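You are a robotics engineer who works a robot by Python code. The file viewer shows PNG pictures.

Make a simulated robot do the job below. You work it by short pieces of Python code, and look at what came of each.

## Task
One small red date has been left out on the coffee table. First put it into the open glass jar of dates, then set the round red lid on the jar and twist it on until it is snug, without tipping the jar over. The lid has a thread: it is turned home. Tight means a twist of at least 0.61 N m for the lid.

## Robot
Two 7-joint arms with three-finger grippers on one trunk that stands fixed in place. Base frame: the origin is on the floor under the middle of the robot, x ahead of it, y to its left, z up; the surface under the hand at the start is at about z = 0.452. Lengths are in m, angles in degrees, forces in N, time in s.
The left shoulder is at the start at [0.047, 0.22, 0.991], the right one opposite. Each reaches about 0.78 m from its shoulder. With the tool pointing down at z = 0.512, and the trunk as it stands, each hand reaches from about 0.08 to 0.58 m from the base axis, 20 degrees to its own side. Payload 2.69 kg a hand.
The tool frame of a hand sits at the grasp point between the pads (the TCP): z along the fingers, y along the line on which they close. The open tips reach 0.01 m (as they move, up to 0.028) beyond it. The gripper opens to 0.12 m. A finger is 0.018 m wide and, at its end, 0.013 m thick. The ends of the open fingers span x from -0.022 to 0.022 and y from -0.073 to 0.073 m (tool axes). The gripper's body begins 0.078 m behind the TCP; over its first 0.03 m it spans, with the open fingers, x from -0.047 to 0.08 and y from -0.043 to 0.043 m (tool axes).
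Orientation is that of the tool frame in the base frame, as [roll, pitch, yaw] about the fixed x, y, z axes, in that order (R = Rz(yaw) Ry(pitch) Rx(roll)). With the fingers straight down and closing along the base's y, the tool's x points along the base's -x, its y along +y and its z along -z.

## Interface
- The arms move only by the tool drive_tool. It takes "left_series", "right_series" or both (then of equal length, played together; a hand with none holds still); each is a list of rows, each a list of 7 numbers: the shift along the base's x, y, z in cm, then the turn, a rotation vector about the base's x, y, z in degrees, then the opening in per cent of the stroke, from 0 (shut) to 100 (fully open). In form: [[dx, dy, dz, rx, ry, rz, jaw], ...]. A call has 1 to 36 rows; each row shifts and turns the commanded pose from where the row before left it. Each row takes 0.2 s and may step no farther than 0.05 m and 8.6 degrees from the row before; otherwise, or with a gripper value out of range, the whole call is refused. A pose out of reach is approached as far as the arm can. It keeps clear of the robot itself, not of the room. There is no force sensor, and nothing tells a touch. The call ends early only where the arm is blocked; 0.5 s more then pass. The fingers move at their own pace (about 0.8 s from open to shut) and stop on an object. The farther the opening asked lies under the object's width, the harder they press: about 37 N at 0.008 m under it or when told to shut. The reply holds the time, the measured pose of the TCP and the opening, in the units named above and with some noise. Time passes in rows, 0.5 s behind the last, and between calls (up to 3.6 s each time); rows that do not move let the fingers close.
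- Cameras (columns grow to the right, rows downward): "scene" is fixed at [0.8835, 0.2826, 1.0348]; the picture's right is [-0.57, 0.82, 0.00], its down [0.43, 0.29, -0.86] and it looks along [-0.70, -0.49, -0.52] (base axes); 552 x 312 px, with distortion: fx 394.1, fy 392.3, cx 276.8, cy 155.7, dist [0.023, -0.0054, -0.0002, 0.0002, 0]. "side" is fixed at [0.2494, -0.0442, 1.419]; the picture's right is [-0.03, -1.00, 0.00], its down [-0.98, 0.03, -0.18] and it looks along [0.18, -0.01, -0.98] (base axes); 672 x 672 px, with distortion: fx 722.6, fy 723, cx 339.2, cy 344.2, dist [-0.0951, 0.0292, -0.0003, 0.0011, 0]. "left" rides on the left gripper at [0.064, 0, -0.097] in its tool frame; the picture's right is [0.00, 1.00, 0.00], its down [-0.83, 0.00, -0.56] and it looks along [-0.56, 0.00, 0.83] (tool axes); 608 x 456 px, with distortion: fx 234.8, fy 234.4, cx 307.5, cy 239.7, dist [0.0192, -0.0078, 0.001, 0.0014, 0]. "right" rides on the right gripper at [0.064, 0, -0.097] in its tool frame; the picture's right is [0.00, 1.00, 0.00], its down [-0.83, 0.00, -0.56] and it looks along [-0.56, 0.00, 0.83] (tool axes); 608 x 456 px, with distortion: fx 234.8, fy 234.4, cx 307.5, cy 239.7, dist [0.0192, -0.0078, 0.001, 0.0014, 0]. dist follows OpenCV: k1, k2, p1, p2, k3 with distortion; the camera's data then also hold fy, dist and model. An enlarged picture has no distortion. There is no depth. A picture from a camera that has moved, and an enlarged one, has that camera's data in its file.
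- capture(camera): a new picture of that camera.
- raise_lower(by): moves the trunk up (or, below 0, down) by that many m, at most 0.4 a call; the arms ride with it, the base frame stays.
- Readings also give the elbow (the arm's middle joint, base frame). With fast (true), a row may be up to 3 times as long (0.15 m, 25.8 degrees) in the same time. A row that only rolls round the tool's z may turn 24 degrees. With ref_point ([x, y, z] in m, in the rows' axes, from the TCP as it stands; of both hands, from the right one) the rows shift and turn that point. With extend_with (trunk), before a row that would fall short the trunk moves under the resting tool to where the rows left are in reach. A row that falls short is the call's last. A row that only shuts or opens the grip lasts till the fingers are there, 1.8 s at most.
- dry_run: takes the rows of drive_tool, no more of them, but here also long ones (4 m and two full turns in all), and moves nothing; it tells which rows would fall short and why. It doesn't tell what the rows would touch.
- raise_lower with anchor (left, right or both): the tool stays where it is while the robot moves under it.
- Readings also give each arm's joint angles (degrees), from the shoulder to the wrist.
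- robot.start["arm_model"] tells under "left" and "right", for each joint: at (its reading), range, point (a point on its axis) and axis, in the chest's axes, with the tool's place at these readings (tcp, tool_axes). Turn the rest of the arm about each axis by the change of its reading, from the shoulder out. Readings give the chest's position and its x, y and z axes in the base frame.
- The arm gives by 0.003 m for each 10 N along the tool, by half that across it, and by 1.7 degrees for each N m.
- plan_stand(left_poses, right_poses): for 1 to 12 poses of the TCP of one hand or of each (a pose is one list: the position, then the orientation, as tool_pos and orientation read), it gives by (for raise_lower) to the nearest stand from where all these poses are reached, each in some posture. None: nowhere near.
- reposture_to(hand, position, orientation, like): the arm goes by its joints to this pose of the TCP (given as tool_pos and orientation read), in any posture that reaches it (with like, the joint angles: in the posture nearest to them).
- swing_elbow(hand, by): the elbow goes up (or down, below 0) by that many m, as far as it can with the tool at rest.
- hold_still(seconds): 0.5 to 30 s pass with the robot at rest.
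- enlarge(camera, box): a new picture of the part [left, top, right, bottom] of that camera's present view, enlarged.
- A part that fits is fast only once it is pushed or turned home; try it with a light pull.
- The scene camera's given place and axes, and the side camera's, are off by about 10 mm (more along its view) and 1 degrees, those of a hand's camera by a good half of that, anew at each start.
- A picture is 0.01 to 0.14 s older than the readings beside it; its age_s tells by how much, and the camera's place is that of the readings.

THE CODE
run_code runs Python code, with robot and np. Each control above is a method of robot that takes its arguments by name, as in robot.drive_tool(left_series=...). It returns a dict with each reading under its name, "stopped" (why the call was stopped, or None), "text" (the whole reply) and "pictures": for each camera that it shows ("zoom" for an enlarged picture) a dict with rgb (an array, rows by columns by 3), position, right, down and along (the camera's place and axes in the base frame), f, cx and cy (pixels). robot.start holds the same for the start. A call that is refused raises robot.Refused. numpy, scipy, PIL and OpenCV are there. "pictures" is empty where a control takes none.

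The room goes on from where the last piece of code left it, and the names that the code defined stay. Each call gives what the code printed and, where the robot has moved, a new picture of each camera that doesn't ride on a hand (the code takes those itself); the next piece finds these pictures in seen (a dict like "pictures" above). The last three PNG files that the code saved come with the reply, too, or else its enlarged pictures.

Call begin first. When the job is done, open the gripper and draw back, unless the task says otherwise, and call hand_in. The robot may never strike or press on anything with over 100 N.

Request:
begin()

```text
The code runs in /workdir/runs/start0.
time_s: 0.0
left_tool_pos: [0.4443, 0.1478, 0.8697]
left_orientation: [-180.0, -0.1, 180.0]
left_width: 0.12
left_joint angles: [169.6, 10.5, 25.3, 96.3, -26.7, -57.5, 31.2]
left_elbow: [0.2317, 0.2633, 1.2146]
right_tool_pos: [0.4746, -0.2207, 0.8663]
right_orientation: [-179.9, 0.1, -179.9]
right_width: 0.12
right_joint angles: [169.4, -3.7, -4.1, 89.4, 6.6, -56.0, -4.9]
right_elbow: [0.2371, -0.2014, 1.2132]
trunk travel left (down, up): [-0.361, 0.077]
chest position: [0.0287, 0.0011, 1.0009]
chest axes: [[0.9116, 0.0, -0.411], [0.0, 1.0, 0.0], [0.411, 0.0, 0.9116]]
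at 0 s; pictures: scene, side
```

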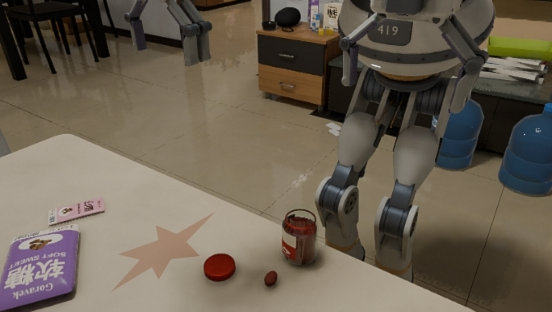

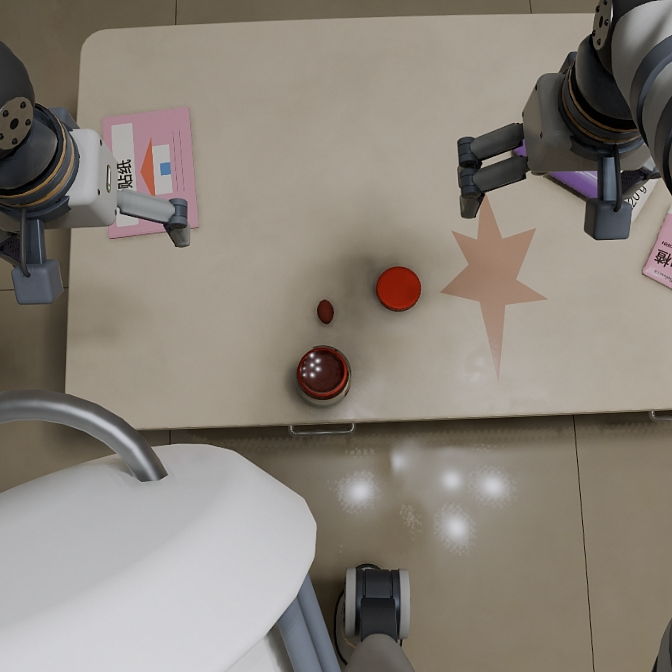

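```python
from PIL import Image
import json
print(robot.start.keys())
for k,v in robot.start.items():
    if k not in('pictures',): print(k, v)
for c,p in robot.start['pictures'].items():
    print(c,{k:v for k,v in p.items() if k!='rgb'})
z1=robot.enlarge(camera='side',box=[270,240,450,420])
z2=robot.enlarge(camera='scene',box=[190,190,340,300])
for z,n in((z1,'a'),(z2,'b')):
    p=z['pictures']['zoom']; print({k:v for k,v in p.items() if k!='rgb'}, p['rgb'].shape)
    Image.fromarray(p['rgb']).save(n+'.png')
l=robot.capture(camera='left')['pictures']['left']; r=robot.capture(camera='right')['pictures']['right']
print({k:v for k,v in l.items() if k!='rgb'})
Image.fromarray(np.hstack([l['rgb'],r['rgb']])).save('c.png')
```

```text
dict_keys(['stopped', 'text', 'time_s', 'left_tool_pos', 'left_orientation', 'left_width', 'left_joint angles', 'left_elbow', 'right_tool_pos', 'right_orientation', 'right_width', 'right_joint angles', 'right_elbow', 'trunk travel left (down, up)', 'chest position', 'chest axes', 'pictures', 'arm_model'])
stopped None
text time_s: 0.0
left_tool_pos: [0.4443, 0.1478, 0.8697]
left_orientation: [-180.0, -0.1, 180.0]
left_width: 0.12
left_joint angles: [169.6, 10.5, 25.3, 96.3, -26.7, -57.5, 31.2]
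left_elbow: [0.2317, 0.2633, 1.2146]
right_tool_pos: [0.4746, -0.2207, 0.8663]
right_orientation: [-179.9, 0.1, -179.9]
right_width: 0.12
right_joint angles: [169.4, -3.7, -4.1, 89.4, 6.6, -56.0, -4.9]
right_elbow: [0.2371, -0.2014, 1.2132]
trunk travel left (down, up): [-0.361, 0.077]
chest position: [0.0287, 0.0011, 1.0009]
chest axes: [[0.9116, 0.0, -0.411], [0.0, 1.0, 0.0], [0.411, 0.0, 0.9116]]
time_s 0.0
left_tool_pos [0.4443, 0.1478, 0.8697]
left_orientation [-180.0, -0.1, 180.0]
left_width 0.12
left_joint angles [169.6, 10.5, 25.3, 96.3, -26.7, -57.5, 31.2]
left_elbow [0.2317, 0.2633, 1.2146]
right_tool_pos [0.4746, -0.2207, 0.8663]
right_orientation [-179.9, 0.1, -179.9]
right_width 0.12
right_joint angles [169.4, -3.7, -4.1, 89.4, 6.6, -56.0, -4.9]
right_elbow [0.2371, -0.2014, 1.2132]
trunk travel left (down, up) [-0.361, 0.077]
chest position [0.0287, 0.0011, 1.0009]
chest axes [[0.9116, 0.0, -0.411], [0.0, 1.0, 0.0], [0.411, 0.0, 0.9116]]
arm_model {'left': {'at': [169.56, 10.55, 25.27, 96.31, -26.71, -57.52, 31.22], 'range': [[-66.0, 170.0], [-23.0, 147.0], [-147.0, 147.0], [2.0, 144.0], [-164.0, 164.0], [-115.0, 115.0], [-172.0, 172.0]], 'point': [[0.02, 0.1542, 0.0], [0.02, 0.2202, 0.0], [0.0356, 0.2362, 0.0845], [0.0975, 0.2616, 0.2791], [0.1809, 0.2279, 0.2894], [0.3414, 0.1479, 0.2542], [0.364, 0.1479, 0.204]], 'axis': [[0.0, -1.0, 0.0], [-0.9834, 0.0, 0.1813], [-0.1782, -0.183, -0.9668], [0.3899, 0.889, -0.2401], [-0.8784, 0.4373, 0.1928], [-0.4725, -0.8552, -0.213], [-0.4112, 0.0001, 0.9116]], 'slides': [False, False, False, False, False, False, False], 'tcp': [0.432, 0.1479, 0.0533], 'tool_axes': [[-0.9116, 0.0, -0.4112], [0.0001, 1.0, -0.0001], [0.4112, -0.0001, -0.9116]]}, 'right': {'at': [169.38, -3.73, -4.14, 89.42, 6.56, -55.98, -4.9], 'range':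 [[-66.0, 170.0], [-23.0, 147.0], [-147.0, 147.0], [2.0, 144.0], [-164.0, 164.0], [-115.0, 115.0], [-172.0, 172.0]], 'point': [[0.02, -0.1542, 0.0], [0.02, -0.2202, 0.0], [0.0361, -0.2145, 0.0857], [0.1013, -0.2033, 0.2805], [0.1908, -0.2076, 0.2938], [0.3705, -0.2206, 0.2629], [0.3931, -0.2206, 0.2127]], 'axis': [[0.0, -1.0, 0.0], [0.9829, 0.0, -0.1842], [0.1838, 0.0651, 0.9808], [0.059, 0.9953, -0.0772], [0.983, -0.0714, -0.1693], [-0.0785, -0.9963, -0.0357], [0.4123, 0.0001, -0.9111]], 'slides': [False, False, False, False, False, False, False], 'tcp': [0.4613, -0.2206, 0.0621], 'tool_axes': [[-0.9111, 0.0008, -0.4123], [0.0007, 1.0, 0.0005], [0.4123, 0.0001, -0.9111]]}}
scene {'position': array([0.8835, 0.2826, 1.0348]), 'right': array([-0.567 ,  0.8237,  0.    ]), 'down': array([ 0.4264,  0.2935, -0.8556]), 'along': array([-0.7048, -0.4851, -0.5176]), 'f': 394.1, 'cx': 276.8, 'cy': 155.7, 'fy': 392.3, 'dist': array([ 0.023 , -0.0054, -0.0002,  0.0002,  0.    ]), 'model': 'radial', 'age_s': 0.022}
right {'position': array([ 0.4112, -0.2211,  0.9631]), 'right': array([-0.0035,  1.    ,  0.0012]), 'down': array([0.83  , 0.0022, 0.5579]), 'along': array([ 0.5579,  0.0029, -0.83  ]), 'f': 234.8, 'cx': 307.5, 'cy': 239.7, 'fy': 234.4, 'dist': array([ 0.0192, -0.0078,  0.001 ,  0.0014,  0.    ]), 'model': 'radial', 'age_s': 0.043}
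left {'position': array([0.3795, 0.1496, 0.9663]), 'right': array([5.e-03, 1.e+00, 7.e-04]), 'down': array([ 0.8314, -0.0046,  0.5555]), 'along': array([ 0.5555, -0.0021, -0.8314]), 'f': 234.8, 'cx': 307.5, 'cy': 239.7, 'fy': 234.4, 'dist': array([ 0.0192, -0.0078,  0.001 ,  0.0014,  0.    ]), 'model': 'radial', 'age_s': 0.032}
side {'position': array([ 0.2494, -0.0442,  1.419 ]), 'right': array([-0.029 , -0.9996,  0.    ]), 'down': array([-0.9828,  0.0285, -0.1826]), 'along': array([ 0.1825, -0.0053, -0.9832]), 'f': 722.6, 'cx': 339.2, 'cy': 344.2, 'fy': 723.0, 'dist': array([-0.0951,  0.0292, -0.0003,  0.0011,  0.    ]), 'model': 'radial', 'age_s': 0.029}
{'position': array([ 0.2494, -0.0442,  1.419 ]), 'right': array([-0.029 , -0.9996,  0.    ]), 'down': array([-0.9828,  0.0285, -0.1826]), 'along': array([ 0.1825, -0.0053, -0.9832]), 'f': 2689.4, 'cx': 258.2, 'cy': 388.9, 'age_s': 0.029} (672, 672, 3)
{'position': array([0.8835, 0.2826, 1.0348]), 'right': array([-0.567 ,  0.8237,  0.    ]), 'down': array([ 0.4264,  0.2935, -0.8556]), 'along': array([-0.7048, -0.4851, -0.5176]), 'f': 1125.0, 'cx': 309.5, 'cy': -98.3, 'age_s': 0.022} (315, 552, 3)
{'position': array([0.3795, 0.1496, 0.9663]), 'right': array([5.e-03, 1.e+00, 7.e-04]), 'down': array([ 0.8314, -0.0046,  0.5555]), 'along': array([ 0.5555, -0.0021, -0.8314]), 'f': 234.8, 'cx': 307.5, 'cy': 239.7, 'fy': 234.4, 'dist': array([ 0.0192, -0.0078,  0.001 ,  0.0014,  0.    ]), 'model': 'radial', 'age_s': 0.032}
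at 0 s; pictures: a.png, b.png, c.png
```

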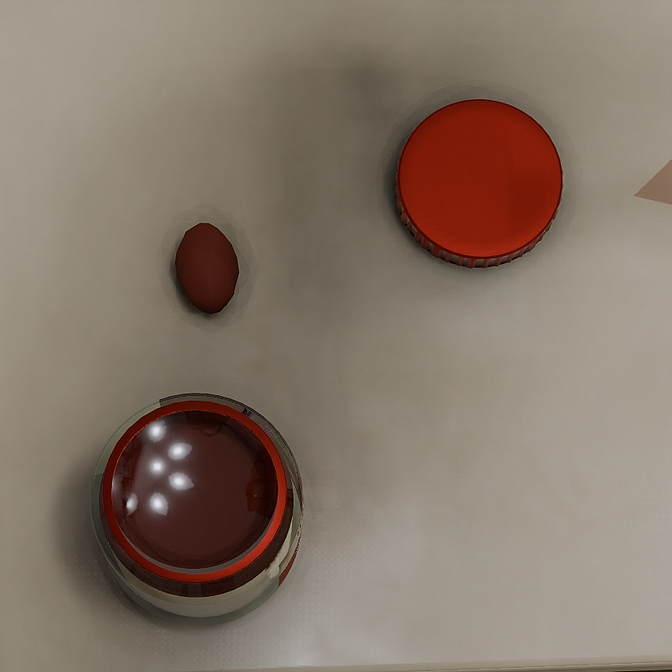

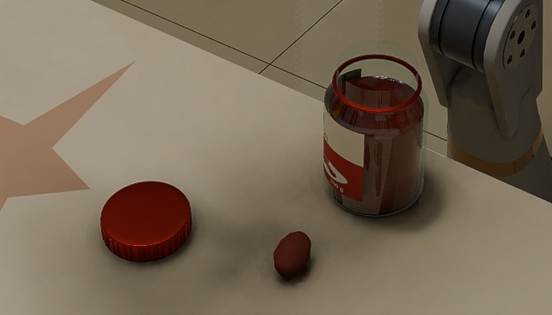

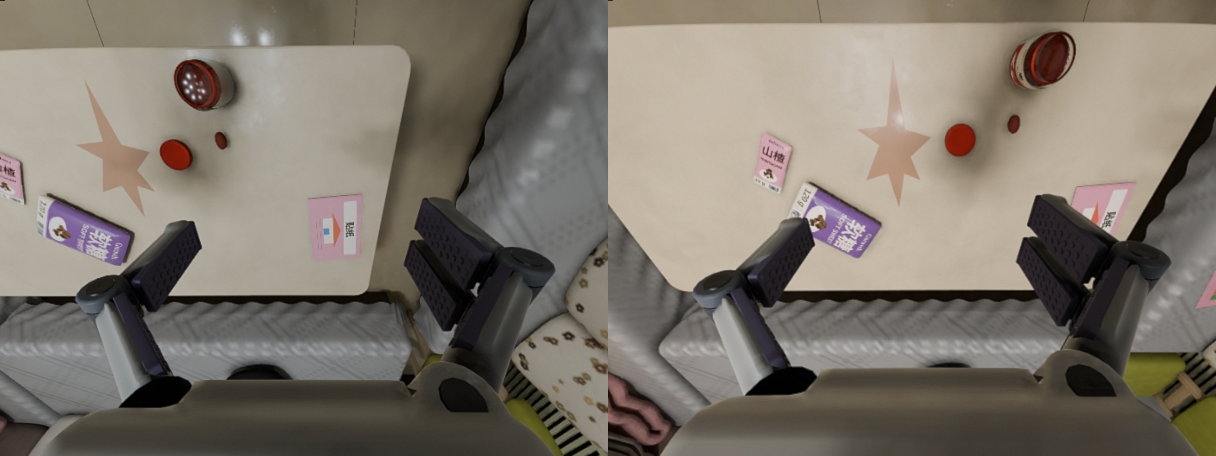

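```python
import cv2
from scipy.spatial.transform import Rotation as Rot
def ray(p,u,v):
    fx=p['f']; fy=p.get('fy',fx)
    if 'dist' in p and p['dist'] is not None:
        K=np.array([[fx,0,p['cx']],[0,fy,p['cy']],[0,0,1.]])
        x,y=cv2.undistortPoints(np.array([[[u,v]]],float),K,np.array(p['dist'],float)).ravel()
    else: x,y=(u-p['cx'])/fx,(v-p['cy'])/fy
    d=np.array(p['along'])+x*np.array(p['right'])+y*np.array(p['down'])
    return np.array(p['position']),d/np.linalg.norm(d)
def onz(p,u,v,z):
    o,d=ray(p,u,v); return o+d*(z-o[2])/d[2]
def proj(p,P):
    P=np.atleast_2d(P)-np.array(p['position'])
    c=np.stack([P@p['right'],P@p['down'],P@p['along']],1)
    fx=p['f']; fy=p.get('fy',fx)
    K=np.array([[fx,0,p['cx']],[0,fy,p['cy']],[0,0,1.]])
    return cv2.projectPoints(c,np.zeros(3),np.zeros(3),K,np.array(p.get('dist',np.zeros(5)),float))[0].reshape(-1,2)
def tri(obs):
    A=np.zeros((3,3));b=np.zeros(3)
    rs=[ray(*o) for o in obs]
    for o,d in rs:
        M=np.eye(3)-np.outer(d,d);A+=M;b+=M@o
    X=np.linalg.solve(A,b)
    return X,[round(float(np.linalg.norm(np.cross(X-o,d))),4) for o,d in rs]
np.set_printoptions(precision=4,suppress=True)
A=z1['pictures']['zoom'];B=z2['pictures']['zoom']
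print('date',tri([(A,207,268),(B,293,255),(l,221,140.5),(r,1014-608,124)]))
print('lid top',tri([(A,480,178),(B,146,213),(l,175,154),(r,961-608,139)]))
print('jar ring',tri([(A,195,491),(B,377,83),(l,197,84),(r,1053-608,56)]))
for u,v in[(103,491),(287,491)]: print(onz(A,u,v,0.55))
for u,v in[(398,178),(562,178)]: print(onz(A,u,v,0.47))
for u,v in[(176,268),(239,268),(203,222),(212,314)]: print(onz(A,u,v,0.463))
z=robot.enlarge(camera='scene',box=[260,195,340,275]); Image.fromarray(z['pictures']['zoom']['rgb']).save('a.png')
z=robot.enlarge(camera='right',box=[380,10,500,130]); Image.fromarray(z['pictures']['zoom']['rgb']).save('b.png')
```

```text
date (array([ 0.4748, -0.0258,  0.4546]), [0.0061, 0.0115, 0.0022, 0.0058])
lid top (array([ 0.5024, -0.1272,  0.4574]), [0.0065, 0.0101, 0.0, 0.0045])
jar ring (array([ 0.3786, -0.0208,  0.5333]), [0.0063, 0.0096, 0.0027, 0.0038])
[0.3783 0.0027 0.55  ]
[ 0.3766 -0.0573  0.55  ]
[ 0.5022 -0.1025  0.47  ]
[ 0.5004 -0.1622  0.47  ]
[ 0.4725 -0.0207  0.463 ]
[ 0.4719 -0.0437  0.463 ]
[ 0.4895 -0.031   0.463 ]
[ 0.455  -0.0334  0.463 ]
at 0 s; pictures: a.png, b.png
```

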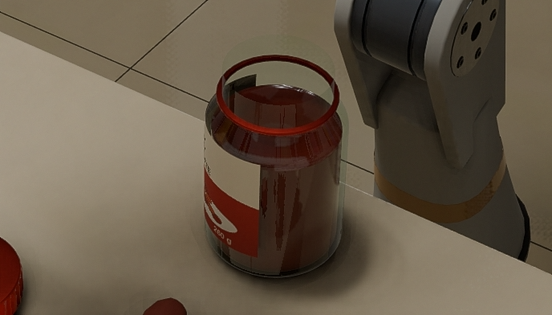

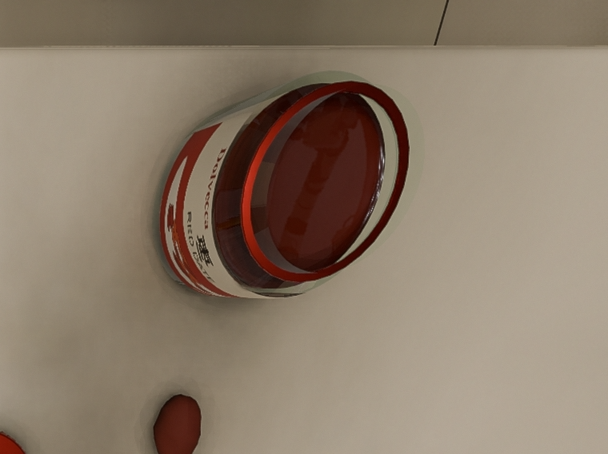

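```python
def RM(rpy): return Rot.from_euler('xyz',rpy,degrees=True)
def down(yaw): return RM([180,0,180+yaw])
S=robot.start
last=S
cmd={h:dict(p=np.array(S[h+'_tool_pos'],float),R=RM(S[h+'_orientation']),j=100.) for h in('left','right')}
def rows_to(h,p=None,R=None,j=None,v=0.03,w=7.5,n=None,frm=None):
    c=frm or cmd[h]
    p=c['p'] if p is None else np.array(p,float); R=c['R'] if R is None else R; j=c['j'] if j is None else j
    dp=p-c['p']; rv=(R*c['R'].inv()).as_rotvec(degrees=True)
    if n is None: n=int(max(1,np.ceil(np.linalg.norm(dp)/v),np.ceil(np.linalg.norm(rv)/w)))
    return [list(dp/n*100)+list(rv/n)+[j] for _ in range(n)]
def apply(h,rows):
    c=cmd[h]
    for r_ in rows:
        c['p']=c['p']+np.array(r_[:3])/100; c['R']=Rot.from_rotvec(r_[3:6],degrees=True)*c['R']; c['j']=r_[6]
def show(res,hs=('left','right')):
    for h in hs:
        e=(RM(res[h+'_orientation'])*cmd[h]['R'].inv()).as_rotvec(degrees=True)
        print(h,np.array(res[h+'_tool_pos']),res[h+'_orientation'],'w',res[h+'_width'],'err mm',np.round((np.array(res[h+'_tool_pos'])-cmd[h]['p'])*1000,1),'deg',np.round(e,2),'q',res[h+'_joint angles'])
def drive(h,rows,quiet=False,**kw):
    global last
    for i in range(0,len(rows),36):
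        rr=[[float(x) for x in r_] for r_ in rows[i:i+36]]
        res=robot.drive_tool(**{h+'_series':rr},**kw); last=res
        apply(h,rr)
        if res['stopped']:
            print('STOPPED',res['stopped']); print(res['text']); 
            cmd[h]['p']=np.array(res[h+'_tool_pos']); cmd[h]['R']=RM(res[h+'_orientation'])
            raise RuntimeError('stopped')
    if not quiet: show(res,(h,))
    return res
def move(h,p=None,R=None,j=None,quiet=False,**kw): return drive(h,rows_to(h,p,R,j,**kw),quiet)
def cap(c): return robot.capture(camera=c)['pictures'][c]
def zoom(c,box): return robot.enlarge(camera=c,box=[int(b) for b in box])['pictures']['zoom']
def save(n,*ps):
    ims=[p['rgb'] if isinstance(p,dict) else p for p in ps]
    H=max(i.shape[0] for i in ims)
    Image.fromarray(np.hstack([np.pad(i,((0,H-i.shape[0]),(0,0),(0,0))) for i in ims])).save(n+'.png')
rows=rows_to('right',[0.45,-0.09,0.66],down(0))
print(robot.dry_run(right_series=rows)['text'])
res=drive('right',rows); print(res['text']); print(res.keys())
views=[]
p=cap('right'); views.append(p); save('a',p)
```

```text
every row is in reach
right [ 0.4506 -0.0902  0.6604] [-179.8, 0.0, 180.0] w 0.12 err mm [ 0.6 -0.2  0.4] deg [-0.2  0.   0. ] q [143.7, -16.7, 7.8, 89.4, 2.5, -28.7, 16.2]
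time_s: 2.4
left_tool_pos: [0.4443, 0.1479, 0.8698]
left_orientation: [-180.0, -0.1, 180.0]
left_width: 0.12
left_joint angles: [169.7, 10.6, 25.3, 96.3, -26.7, -57.5, 31.2]
left_elbow: [0.2329, 0.2618, 1.2149]
right_tool_pos: [0.4506, -0.0902, 0.6604]
right_orientation: [-179.8, 0.0, 180.0]
right_width: 0.12
right_joint angles: [143.7, -16.7, 7.8, 89.4, 2.5, -28.7, 16.2]
right_elbow: [0.3039, -0.1344, 1.1055]
right joints allow a turn about the tool's z of: [30.0, -230.0]
trunk travel left (down, up): [-0.361, 0.077]
chest position: [0.0287, 0.0012, 1.0006]
chest axes: [[0.9114, 0.0, -0.4115], [0.0, 1.0, -0.0001], [0.4115, 0.0001, 0.9114]]
dict_keys(['stopped', 'text', 'time_s', 'left_tool_pos', 'left_orientation', 'left_width', 'left_joint angles', 'left_elbow', 'right_tool_pos', 'right_orientation', 'right_width', 'right_joint angles', 'right_elbow', "right joints allow a turn about the tool's z of", 'trunk travel left (down, up)', 'chest position', 'chest axes', 'pictures'])
at 2 s; pictures: scene, side, a.png
```

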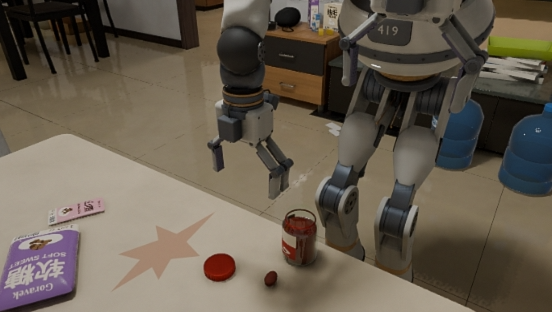

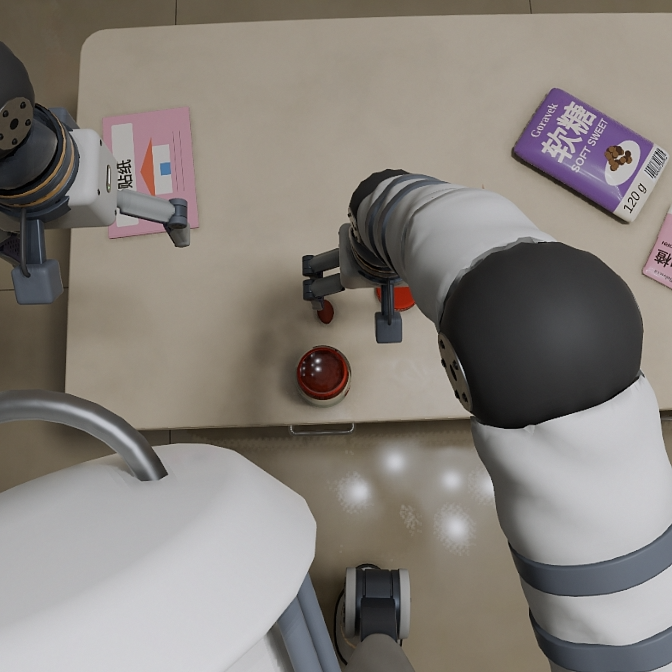

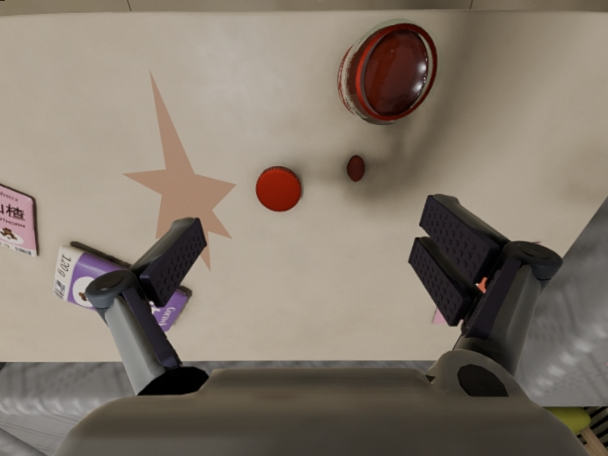

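```python
for y in(-170,-120,-90,-60,-30,60,90,120,170):
    print(y,robot.dry_run(right_series=[[0,0,0,0,0,y,100]])['text'])
def snap(h):
    res=robot.capture(camera=h); p=res['pictures'][h]
    return p,res
p,res=snap('right'); print(res.keys()); print(res['text'])
```

```text
-170 right hand would fall short: row 1 (row 1: the arm would meet the robot's body; short by 0.0 m and 4.0 degrees; another posture of the arm reaches the last pose; with extend_with the robot looks for a place from which the rows are in reach)
-120 every row is in reach
-90 every row is in reach
-60 every row is in reach
-30 every row is in reach
60 every row is in reach
90 every row is in reach
120 every row is in reach
170 every row is in reach
dict_keys(['stopped', 'text', 'taken', 'pictures'])
taken
at 2 s; pictures: scene, side
```

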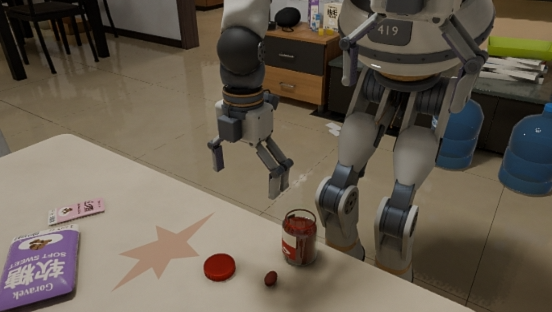

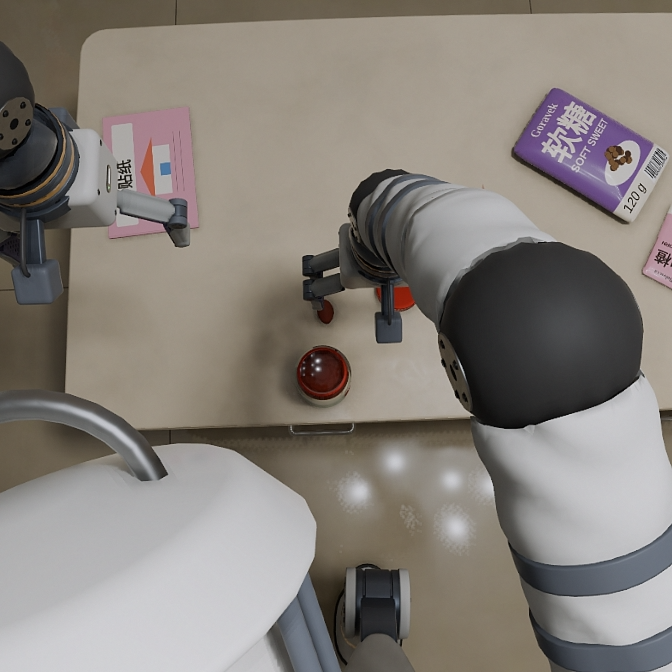

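```python
views=[views[0]]
for pos,yaw in [([0.47,-0.10,0.64],-85),([0.47,-0.10,0.64],0),([0.47,-0.10,0.64],85),([0.47,-0.10,0.64],165)]:
    move('right',pos,down(yaw))
    views.append(cap('right'))
move('right',[0.47,-0.10,0.64],down(85),quiet=True)
move('right',[0.47,-0.10,0.64],down(0))
save('a',views[1],views[2]);save('b',views[3],views[4])
```

```text
right [ 0.4711 -0.0988  0.6397] [179.9, 0.0, 94.9] w 0.12 err mm [ 1.1  1.2 -0.3] deg [ 0.01 -0.1  -0.1 ] q [137.1, -17.3, 2.9, 81.6, 7.9, -30.7, 95.4]
right [ 0.4714 -0.0996  0.6407] [179.8, 0.2, 179.7] w 0.12 err mm [1.4 0.4 0.7] deg [ 0.2 -0.2 -0.3] q [136.5, -5.5, 17.2, 82.6, -26.2, -32.6, 34.4]
right [ 0.4713 -0.1     0.6411] [-180.0, -0.1, -95.1] w 0.12 err mm [ 1.3 -0.   1.1] deg [-0.1   0.01 -0.1 ] q [132.5, 4.9, 31.2, 82.9, -52.3, -40.7, -34.7]
right [ 0.472  -0.0989  0.6403] [179.8, 0.0, -15.2] w 0.12 err mm [2.  1.1 0.3] deg [-0.19  0.05 -0.2 ] q [126.4, 11.2, 42.0, 82.0, -66.6, -48.6, -108.1]
right [ 0.4705 -0.0993  0.6382] [179.9, 0.0, 179.6] w 0.12 err mm [ 0.5  0.7 -1.8] deg [ 0.1 -0.  -0.4] q [135.7, -5.1, 17.8, 82.2, -27.8, -32.9, 35.6]
at 19 s; pictures: scene, side, a.png, b.png
```

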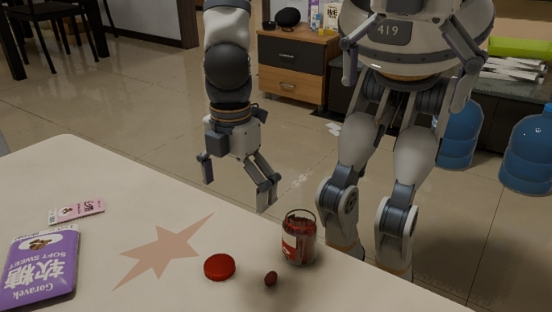

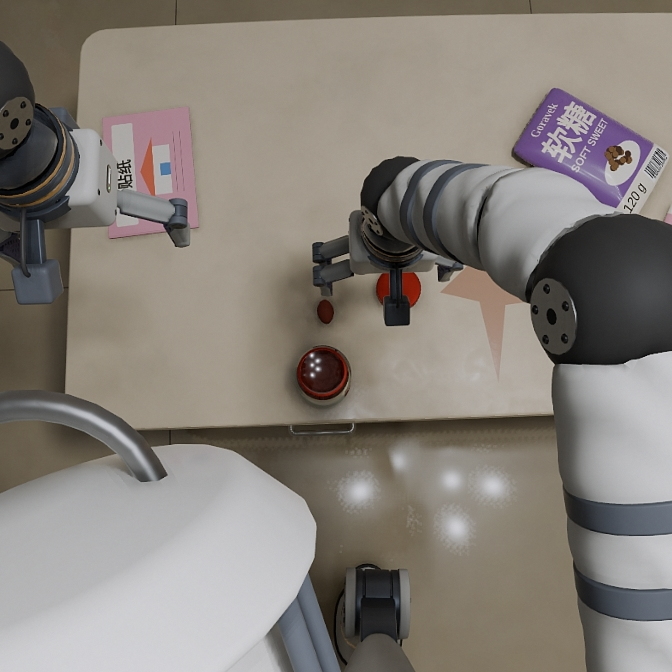

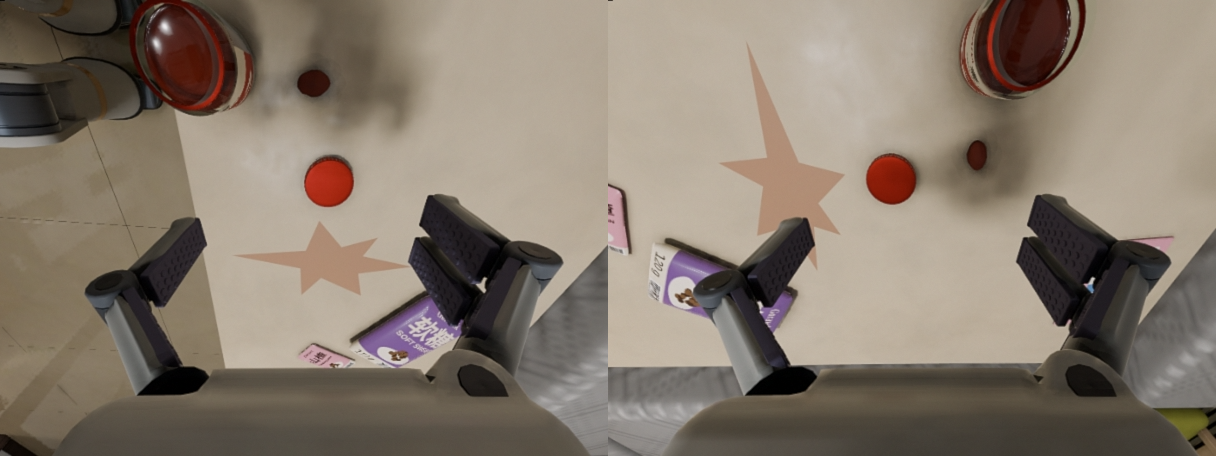

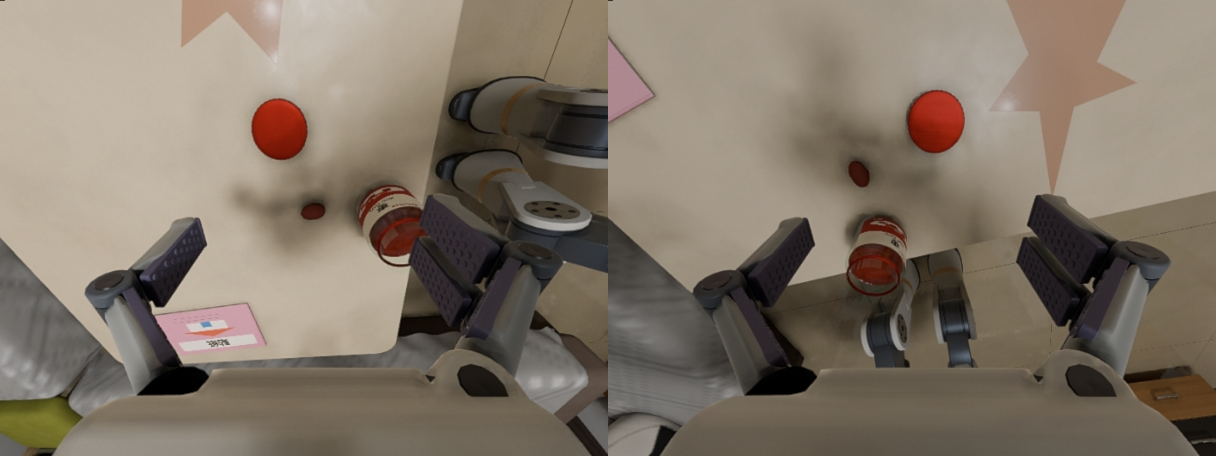

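```python
allv=[r]+views
def redness(p):
    a=p['rgb'].astype(float); a=cv2.GaussianBlur(a,(0,0),0.6)
    return (a[...,0]-a[...,1])/(a[...,0]+a[...,1]+5)
ims=[np.clip(redness(p)*255*4,0,255).astype(np.uint8) for p in allv]
Image.fromarray(np.vstack([np.hstack(ims[:3]),np.hstack(ims[3:])])).save('a.png')
for p in allv:
    print(proj(p,[[0.4748,-0.0258,0.462],[0.5024,-0.1272,0.465],[0.3786,-0.0208,0.54]]).round(1).tolist())
for u,v in [(149,68),(123,174),(237,184),(232,238),(210,272),(165,168),(194,173),(213,210)]:
    print(onz(views[0],u,v,0.452))
```

```text
[[409.4, 121.6], [354.7, 137.5], [450.1, 53.2]]
[[358.9, 167.8], [279.1, 189.5], [400.7, 69.7]]
[[316.7, 70.3], [330.3, 178.1], [172.4, 38.8]]
[[372.6, 153.6], [283.7, 178.6], [434.3, 24.6]]
[[309.9, 210.3], [276.3, 127.0], [405.8, 242.4]]
[[245.3, 166.3], [325.7, 115.4], [260.5, 272.2]]
[ 0.3743 -0.2564  0.452 ]
[ 0.4871 -0.3324  0.452 ]
[ 0.5    -0.1852  0.452 ]
[ 0.5874 -0.2073  0.452 ]
[ 0.6576 -0.2574  0.452 ]
[ 0.4789 -0.2748  0.452 ]
[ 0.4852 -0.2391  0.452 ]
[ 0.5391 -0.2262  0.452 ]
at 19 s; pictures: a.png
```

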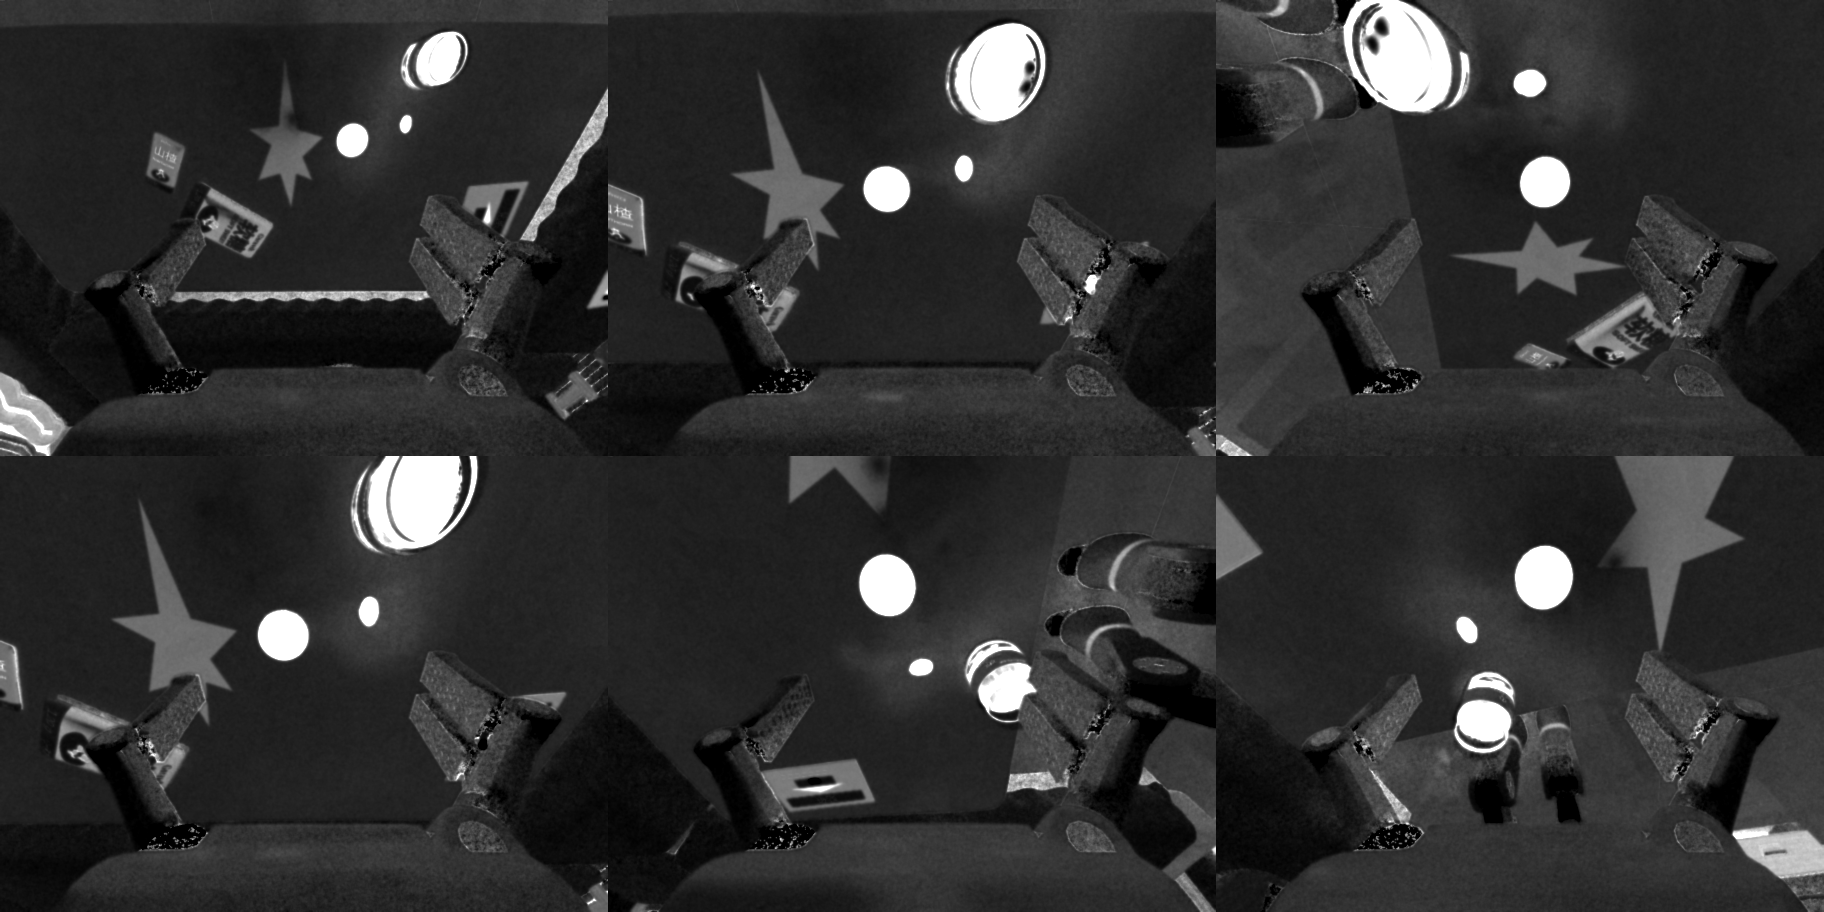

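```python
from scipy.optimize import least_squares
from scipy import ndimage as ndi
def blob(p,uv,th=0.25):
    m=redness(p)>th; lab,n=ndi.label(m)
    k=lab[int(uv[1]),int(uv[0])]; assert k>0
    yy,xx=np.nonzero(lab==k); return np.array([xx.mean(),yy.mean()])
dates=[(406,124),(356,168),(313,83),(369,155),(313,211),(251,174)]
lids=[(353,139),(279,189),(329,181),(283,179),(279,129),(328,121)]
obs=[]
for i,p in enumerate(allv):
    obs.append((i,'date',blob(p,dates[i]))); obs.append((i,'lid',blob(p,lids[i])))
# star tips: A long(-x) ,B(-y,-x), C(+y), D(+x+y), E long(+x), F(+x,-y)
man={0:dict(A=(285,60),B=(249,129),C=(323,136),D=(313,178),E=(290,208),F=(257,178)),
1:dict(A=(149,68),B=(122,173),C=(237,184),D=(232,238),E=(210,271)),
2:dict(A=(233,255),B=(300,294),C=(319,220),D=(377,237),F=(361,295)),
3:dict(A=(138,40),B=(111,163),C=(237,174),D=(231,234),E=(210,270),F=(149,236)),
4:dict(C=(276,64),D=(181,48)),
5:dict(B=(529,82),C=(381,111))}
for i,d in man.items():
    for k,uv in d.items(): obs.append((i,k,np.array(uv,float)))
names=['date','lid','A','B','C','D','E','F']
X0=dict(date=[0.475,-0.026,0.462],lid=[0.502,-0.127,0.462],A=[.374,-.256,.452],B=[.487,-.332,.452],C=[.5,-.185,.452],D=[.587,-.207,.452],E=[.657,-.257,.452],F=[.58,-.3,.452])
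def corr(p,c):
    M=np.stack([p['right'],p['down'],p['along']],1)
    q=dict(p); q['position']=np.array(p['position'])+M@c[:3]
    M2=M@Rot.from_rotvec(c[3:6]).as_matrix(); q['right'],q['down'],q['along']=M2.T
    return q
def resid(x):
    c=x[:6]; P={n:x[6+3*i:9+3*i] for i,n in enumerate(names)}
    out=[]
    vs=[corr(p,c) for p in allv]
    for i,k,uv in obs:
        w=1/0.5 if k in('date','lid') else (1/1.5 if k in 'AE' else 1/0.9)
        out+=list((proj(vs[i],P[k])[0]-uv)*w)
    out+=list(c[:3]/0.004)+list(c[3:]/np.radians(0.5))
    for k in 'ABCDEF': out.append((P[k][2]-x[-1])/0.0002)
    out.append((x[-1]-0.452)/0.002)
    return np.array(out)
x0=np.r_[np.zeros(6),np.concatenate([X0[n] for n in names]),0.452]
s=least_squares(resid,x0,x_scale=0.001)
CR=s.x[:6]; print(CR[:3],np.degrees(CR[3:]),'table',s.x[-1], 'rms',np.sqrt(np.mean(s.fun**2)))
PT={n:s.x[6+3*i:9+3*i] for i,n in enumerate(names)}; print(PT)
print(np.sqrt(np.diag(np.linalg.inv(s.jac.T@s.jac)))[:12])
print(s.fun[:24].round(1))
```

```text
[-0.002  -0.0027 -0.007 ] [ 0.1355  0.4048 -0.1714] table 0.45099672674605423 rms 0.713968169689354
{'date': array([ 0.4706, -0.0288,  0.46  ]), 'lid': array([ 0.5015, -0.1299,  0.4539]), 'A': array([ 0.37 , -0.26 ,  0.451]), 'B': array([ 0.4833, -0.3366,  0.451 ]), 'C': array([ 0.4963, -0.1874,  0.451 ]), 'D': array([ 0.5847, -0.2072,  0.451 ]), 'E': array([ 0.6549, -0.2577,  0.451 ]), 'F': array([ 0.588, -0.33 ,  0.451])}
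[0.0009 0.0015 0.0021 0.0033 0.0039 0.0048 0.0005 0.0006 0.0024 0.0004
 0.0004 0.0024]
[ 0.8 -0.2 -1.  -0.2 -0.1  1.4  0.6  1.3 -1.1 -0.6 -1.  -0.5  0.1  0.1
  0.4  0.2 -0.  -0.4  0.1 -0.3  0.8 -0.7  0.4  0. ]
at 19 s; pictures: none, as the robot has not moved
```

```python
def sideR(phi,th):
    ph,t=np.radians(phi),np.radians(th)
    z=np.array([np.cos(ph)*np.cos(t),np.sin(ph)*np.cos(t),-np.sin(t)])
    x=np.array([np.cos(ph)*np.sin(t),np.sin(ph)*np.sin(t),np.cos(t)])
    return Rot.from_matrix(np.stack([x,np.cross(z,x),z],1))
def pose(p,R): return [float(v) for v in p]+[float(v) for v in R.as_euler('xyz',degrees=True)]
J=np.array([0.377,-0.024])
for phi in(-90,-70,-50,-30):
    for th in(0,15,30):
        R=sideR(phi,th)
        res=robot.plan_stand(left_poses=[pose([*J,0.495],R)],right_poses=[pose([*J,0.56],down(0)),pose([0.5,-0.13,0.475],down(0))])
        print(phi,th,res['text'])
```

```text
solution.py:74: UserWarning: Gimbal lock detected. Setting third angle to zero since it is not possible to uniquely determine all angles.
-90 0 by: -0.2
-90 15 by: -0.2
-90 30 by: -0.2
-70 0 by: -0.2
-70 15 by: -0.2
-70 30 by: -0.2
-50 0 by: -0.2
-50 15 by: -0.2
-50 30 by: -0.2
-30 0 by: -0.2
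-30 15 by: -0.2
-30 30 by: -0.2
at 19 s; pictures: scene, side
```

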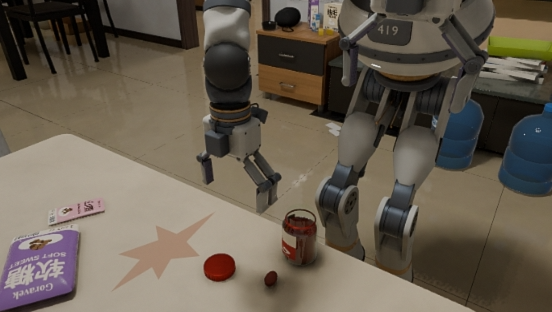

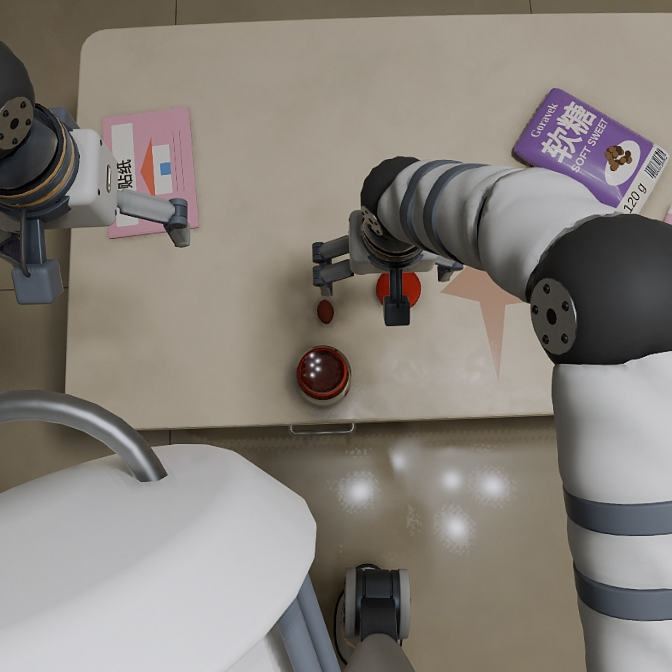

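```python
def sync(res):
    for h in('left','right'):
        cmd[h]['p']=np.array(res[h+'_tool_pos'],float); cmd[h]['R']=RM(res[h+'_orientation'])
move('right',[0.47,-0.15,0.83],down(0))
res=robot.raise_lower(by=-0.1); print(res['text']); sync(res)
```

```text
right [ 0.4711 -0.1499  0.8293] [179.8, 0.2, 179.9] w 0.12 err mm [ 1.1  0.1 -0.7] deg [ 0.2 -0.2 -0.1] q [162.8, 7.5, 22.1, 91.1, -24.9, -53.4, 27.9]
time_s: 22.7
left_tool_pos: [0.4454, 0.1475, 0.7715]
left_orientation: [-180.0, 0.2, 180.0]
left_width: 0.12
left_joint angles: [169.9, 26.5, 45.7, 101.6, -50.8, -68.0, 50.7]
left_elbow: [0.2628, 0.3317, 1.0753]
right_tool_pos: [0.4713, -0.1486, 0.7294]
right_orientation: [179.9, 0.3, 179.9]
right_width: 0.12
right_joint angles: [169.6, 16.5, 32.2, 96.8, -40.5, -56.2, 40.6]
right_elbow: [0.2807, -0.2878, 1.079]
trunk travel left (down, up): [-0.261, 0.177]
chest position: [0.0493, -0.0003, 0.9037]
chest axes: [[0.837, 0.0, -0.5472], [0.0, 1.0, 0.0], [0.5472, 0.0, 0.837]]
at 23 s; pictures: scene, side
```

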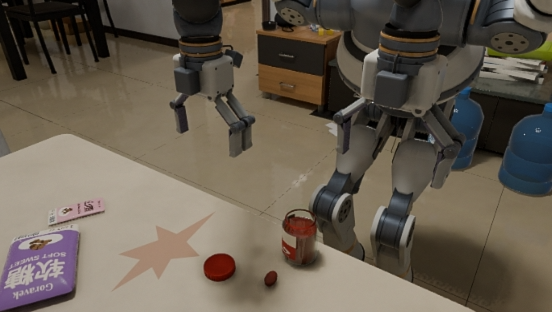

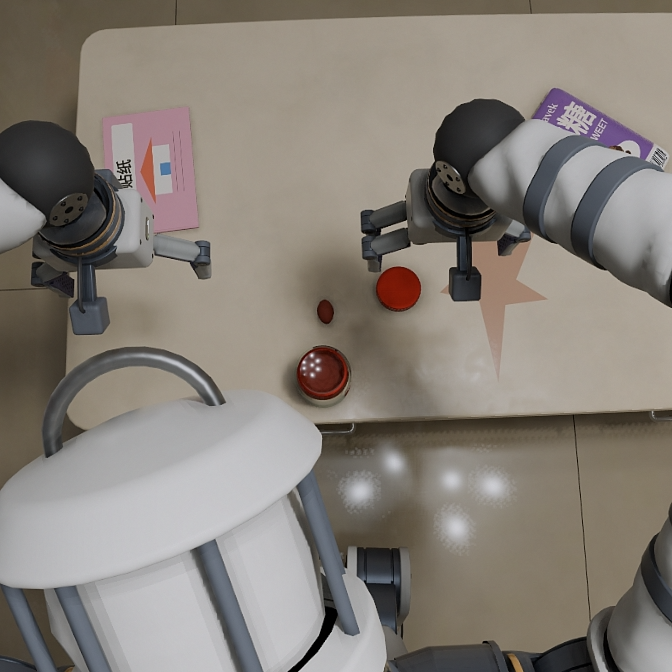

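```python
res=robot.raise_lower(by=-0.1); print(res['text']); sync(res)
```

```text
time_s: 24.6
left_tool_pos: [0.4455, 0.1475, 0.6717]
left_orientation: [-180.0, 0.3, 180.0]
left_width: 0.12
left_joint angles: [170.1, 34.3, 58.3, 107.5, -60.3, -75.5, 60.2]
left_elbow: [0.2877, 0.3631, 0.9458]
right_tool_pos: [0.4714, -0.1503, 0.6303]
right_orientation: [179.9, 0.2, 179.9]
right_width: 0.12
right_joint angles: [170.2, 27.6, 46.5, 102.7, -56.8, -64.8, 53.6]
right_elbow: [0.3016, -0.3407, 0.9499]
trunk travel left (down, up): [-0.161, 0.277]
chest position: [0.0722, 0.0, 0.8042]
chest axes: [[0.77, 0.0, -0.6381], [0.0, 1.0, 0.0], [0.6381, 0.0, 0.77]]
at 25 s; pictures: scene, side
```

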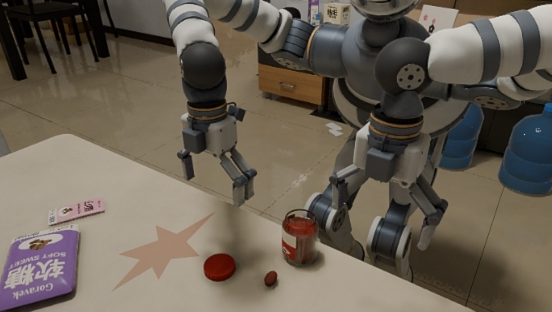

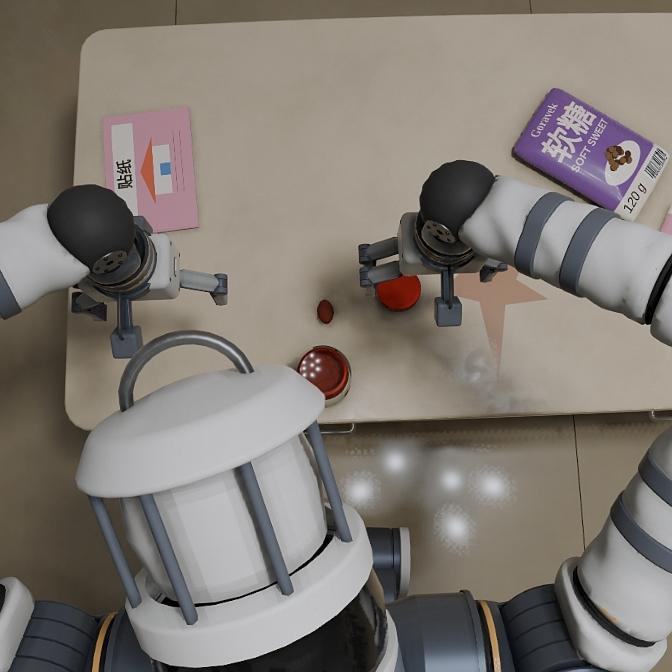

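```python
def path(h,wps,**kw):
    c=dict(cmd[h]); rows=[]
    for p,R,j in wps:
        rr=rows_to(h,p,R,j,frm=c,**kw); rows+=rr
        c=dict(p=c['p'] if p is None else np.array(p,float),R=c['R'] if R is None else R,j=c['j'] if j is None else j)
    return rows
def dry(h,wps):
    rows=path(h,wps,n=1)
    return robot.dry_run(**{h+'_series':[[float(x) for x in r_] for r_ in rows]})['text']
for phi in(-90,-70,-50):
  for th in (5,15):
    R=sideR(phi,th); z=R.as_matrix()[:,2]; G=np.array([*J,0.495])
    print(phi,th,dry('left',[([0.40,0.17,0.67],sideR(phi,90),100),(G-0.13*z+[0,0,0.08],R,100),(G-0.13*z,R,100),(G,R,100)]))
for a,b in((90,-90),(150,-150),(170,-170)):
    print(a,b,dry('right',[([*J,0.60],down(0),100),([*J,0.57],down(a),100),(None,down(0),100),(None,down(b),100)]))
```

```text
-90 5 every row is in reach
-90 15 every row is in reach
-70 5 left hand would fall short: row 1, 2 (row 1: joint 1, 7 at its end (1 is at the shoulder); short by 0.003 m and 3.0 degrees; another posture of the arm reaches the last pose; with extend_with the robot looks for a place from which the rows are in reach)
-70 15 left hand would fall short: row 1, 2, 3 (row 1: joint 1, 7 at its end (1 is at the shoulder); short by 0.003 m and 3.0 degrees; another posture of the arm reaches the last pose; with extend_with the robot looks for a place from which the rows are in reach)
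-50 5 left hand would fall short: row 1, 2, 3, 4 (row 1: joint 1, 7 at its end (1 is at the shoulder); short by 0.01 m and 22.0 degrees; another posture of the arm reaches the last pose; with extend_with the robot looks for a place from which the rows are in reach)
-50 15 left hand would fall short: row 1, 2, 3, 4 (row 1: joint 1, 7 at its end (1 is at the shoulder); short by 0.01 m and 22.0 degrees; another posture of the arm reaches the last pose; with extend_with the robot looks for a place from which the rows are in reach)
90 -90 every row is in reach
150 -150 right hand would fall short: row 4 (row 4: joint 1, 7 at its end (1 is at the shoulder); short by 0.001 m and 58.0 degrees; another posture of the arm reaches the last pose; with extend_with the robot looks for a place from which the rows are in reach)
170 -170 right hand would fall short: row 4 (row 4: joint 1, 7 at its end (1 is at the shoulder); short by 0.002 m and 77.0 degrees; another posture of the arm reaches the last pose; with extend_with the robot looks for a place from which the rows are in reach)
at 25 s; pictures: scene, side
```

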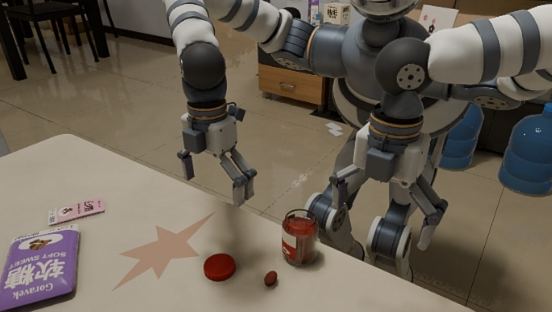

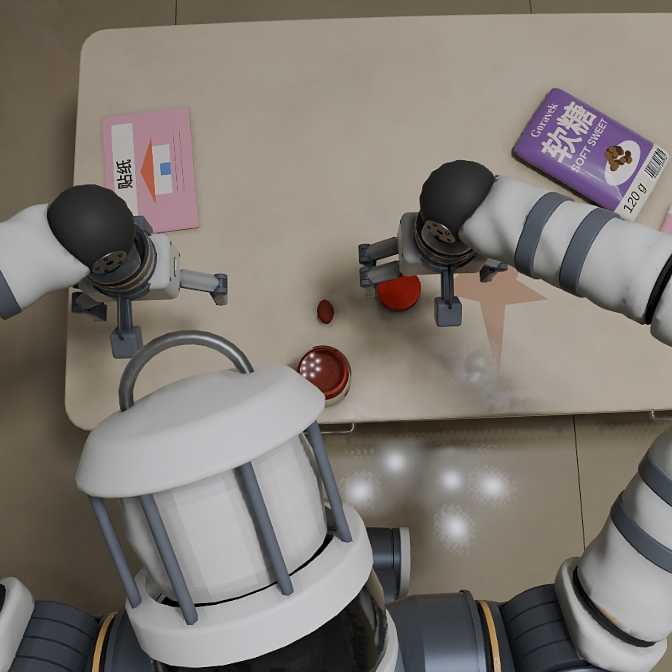

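```python
AM=S['arm_model']
def fk(h,q,res):
    m=AM[h]; T=np.eye(4); pts=[]
    for i in range(7):
        a=np.array(m['axis'][i]);a/=np.linalg.norm(a);pt=np.array(m['point'][i])
        pts.append(T[:3,:3]@pt+T[:3,3])
        Ri=Rot.from_rotvec(a*np.radians(q[i]-m['at'][i])).as_matrix()
        Ti=np.eye(4);Ti[:3,:3]=Ri;Ti[:3,3]=pt-Ri@pt;T=T@Ti
    C=np.array(res['chest axes']).T; c=np.array(res['chest position'])
    p=C@(T[:3,:3]@np.array(m['tcp'])+T[:3,3])+c
    R=C@T[:3,:3]@np.array(m['tool_axes']).T
    return p,Rot.from_matrix(R),np.array([C@x+c for x in pts])
last=res
for h in('left','right'):
    p,R,pts=fk(h,res[h+'_joint angles'],res); print(p,R.as_euler('xyz',degrees=True),pts[3],pts[5])
def iks(h,p,R,res,n=30,seed=0):
    rg=np.array(AM[h]['range']); rs=np.random.RandomState(seed); out=[]
    def f(q):
        pp,RR,_=fk(h,q,res); return np.r_[(pp-p)*100,(RR*R.inv()).as_rotvec(degrees=True)/5]
    for _ in range(n):
        s=least_squares(f,rs.uniform(rg[:,0],rg[:,1]),bounds=(rg[:,0],rg[:,1]),max_nfev=40)
        if s.cost<1e-4: out.append((s.x,fk(h,s.x,res)[2]))
    return out
for phi in(-90,-65):
    print(phi)
    for q,pts in iks('left',np.array([*J,0.495]),sideR(phi,10),res,n=20): print(q.round(0),pts[3].round(2),pts[5].round(2))
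```

```text
[0.4451 0.1476 0.6722] [-179.9067    0.3682 -179.917 ] [0.2907 0.3644 0.945 ] [0.4437 0.1479 0.8926]
[ 0.4712 -0.1493  0.6303] [179.864    0.0285 179.968 ] [ 0.3036 -0.3369  0.9506] [ 0.4711 -0.1497  0.8507]
-90
[101.  44.  72. 104.  12. -25.  39.] [0.28 0.4  0.68] [0.38 0.19 0.53]
[ -60.  144. -133.  104. -129.   34. -171.] [0.33 0.37 0.73] [0.38 0.19 0.53]
[ 65.  41. 121. 104. 124.  37. -87.] [0.2  0.39 0.58] [0.38 0.19 0.53]
[ 82.  45.  97. 104. -28. -27.  72.] [0.24 0.41 0.63] [0.38 0.19 0.53]
-65
[  56.   45.  115.  120. -155.   -5. -172.] [0.16 0.41 0.58] [0.29 0.17 0.53]
[ 94.  46.  70. 120. 107. -26. -58.] [0.26 0.41 0.66] [0.29 0.17 0.53]
[  57.   45.  114.  120. -161.   -5. -165.] [0.16 0.41 0.58] [0.29 0.17 0.53]
[  56.   45.  115.  120. -155.   -5. -172.] [0.16 0.41 0.58] [0.29 0.17 0.53]
[ 59.  46. 111. 120.  -7.   5.  42.] [0.17 0.41 0.59] [0.29 0.17 0.53]
[100.  45.  63. 120. 107. -30. -55.] [0.28 0.41 0.67] [0.29 0.17 0.53]
at 25 s; pictures: none, as the robot has not moved
```

```python
RL=sideR(-90,8)
rows=path('left',[([0.39,0.19,0.62],RL,100)])
print(len(rows),robot.dry_run(left_series=[[float(x) for x in r_] for r_ in rows])['text'])
for q,pts in iks('left',np.array([0.39,0.19,0.62]),RL,res,n=20): print(q.round(0),pts[3].round(2),pts[5].round(2))
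```

```text
16 every row is in reach
[134.  78.  56. 106.  -0. -60.  62.] [0.17 0.5  0.78] [0.39 0.41 0.65]
[156.  71.  27. 106.  11. -61.  51.] [0.19 0.49 0.82] [0.39 0.41 0.65]
[115.  79.  78. 106.  -6. -60.  67.] [0.16 0.5  0.77] [0.39 0.41 0.65]
[ 161.   67.   20.  106. -163.   62. -134.] [0.2  0.49 0.83] [0.39 0.41 0.65]
[ 160.   68.   21.  106. -164.   62. -133.] [0.2  0.49 0.83] [0.39 0.41 0.65]
[  75.   78.  124.  106.  164.   62. -104.] [0.15 0.5  0.73] [0.39 0.41 0.65]
at 25 s; pictures: scene, side
```

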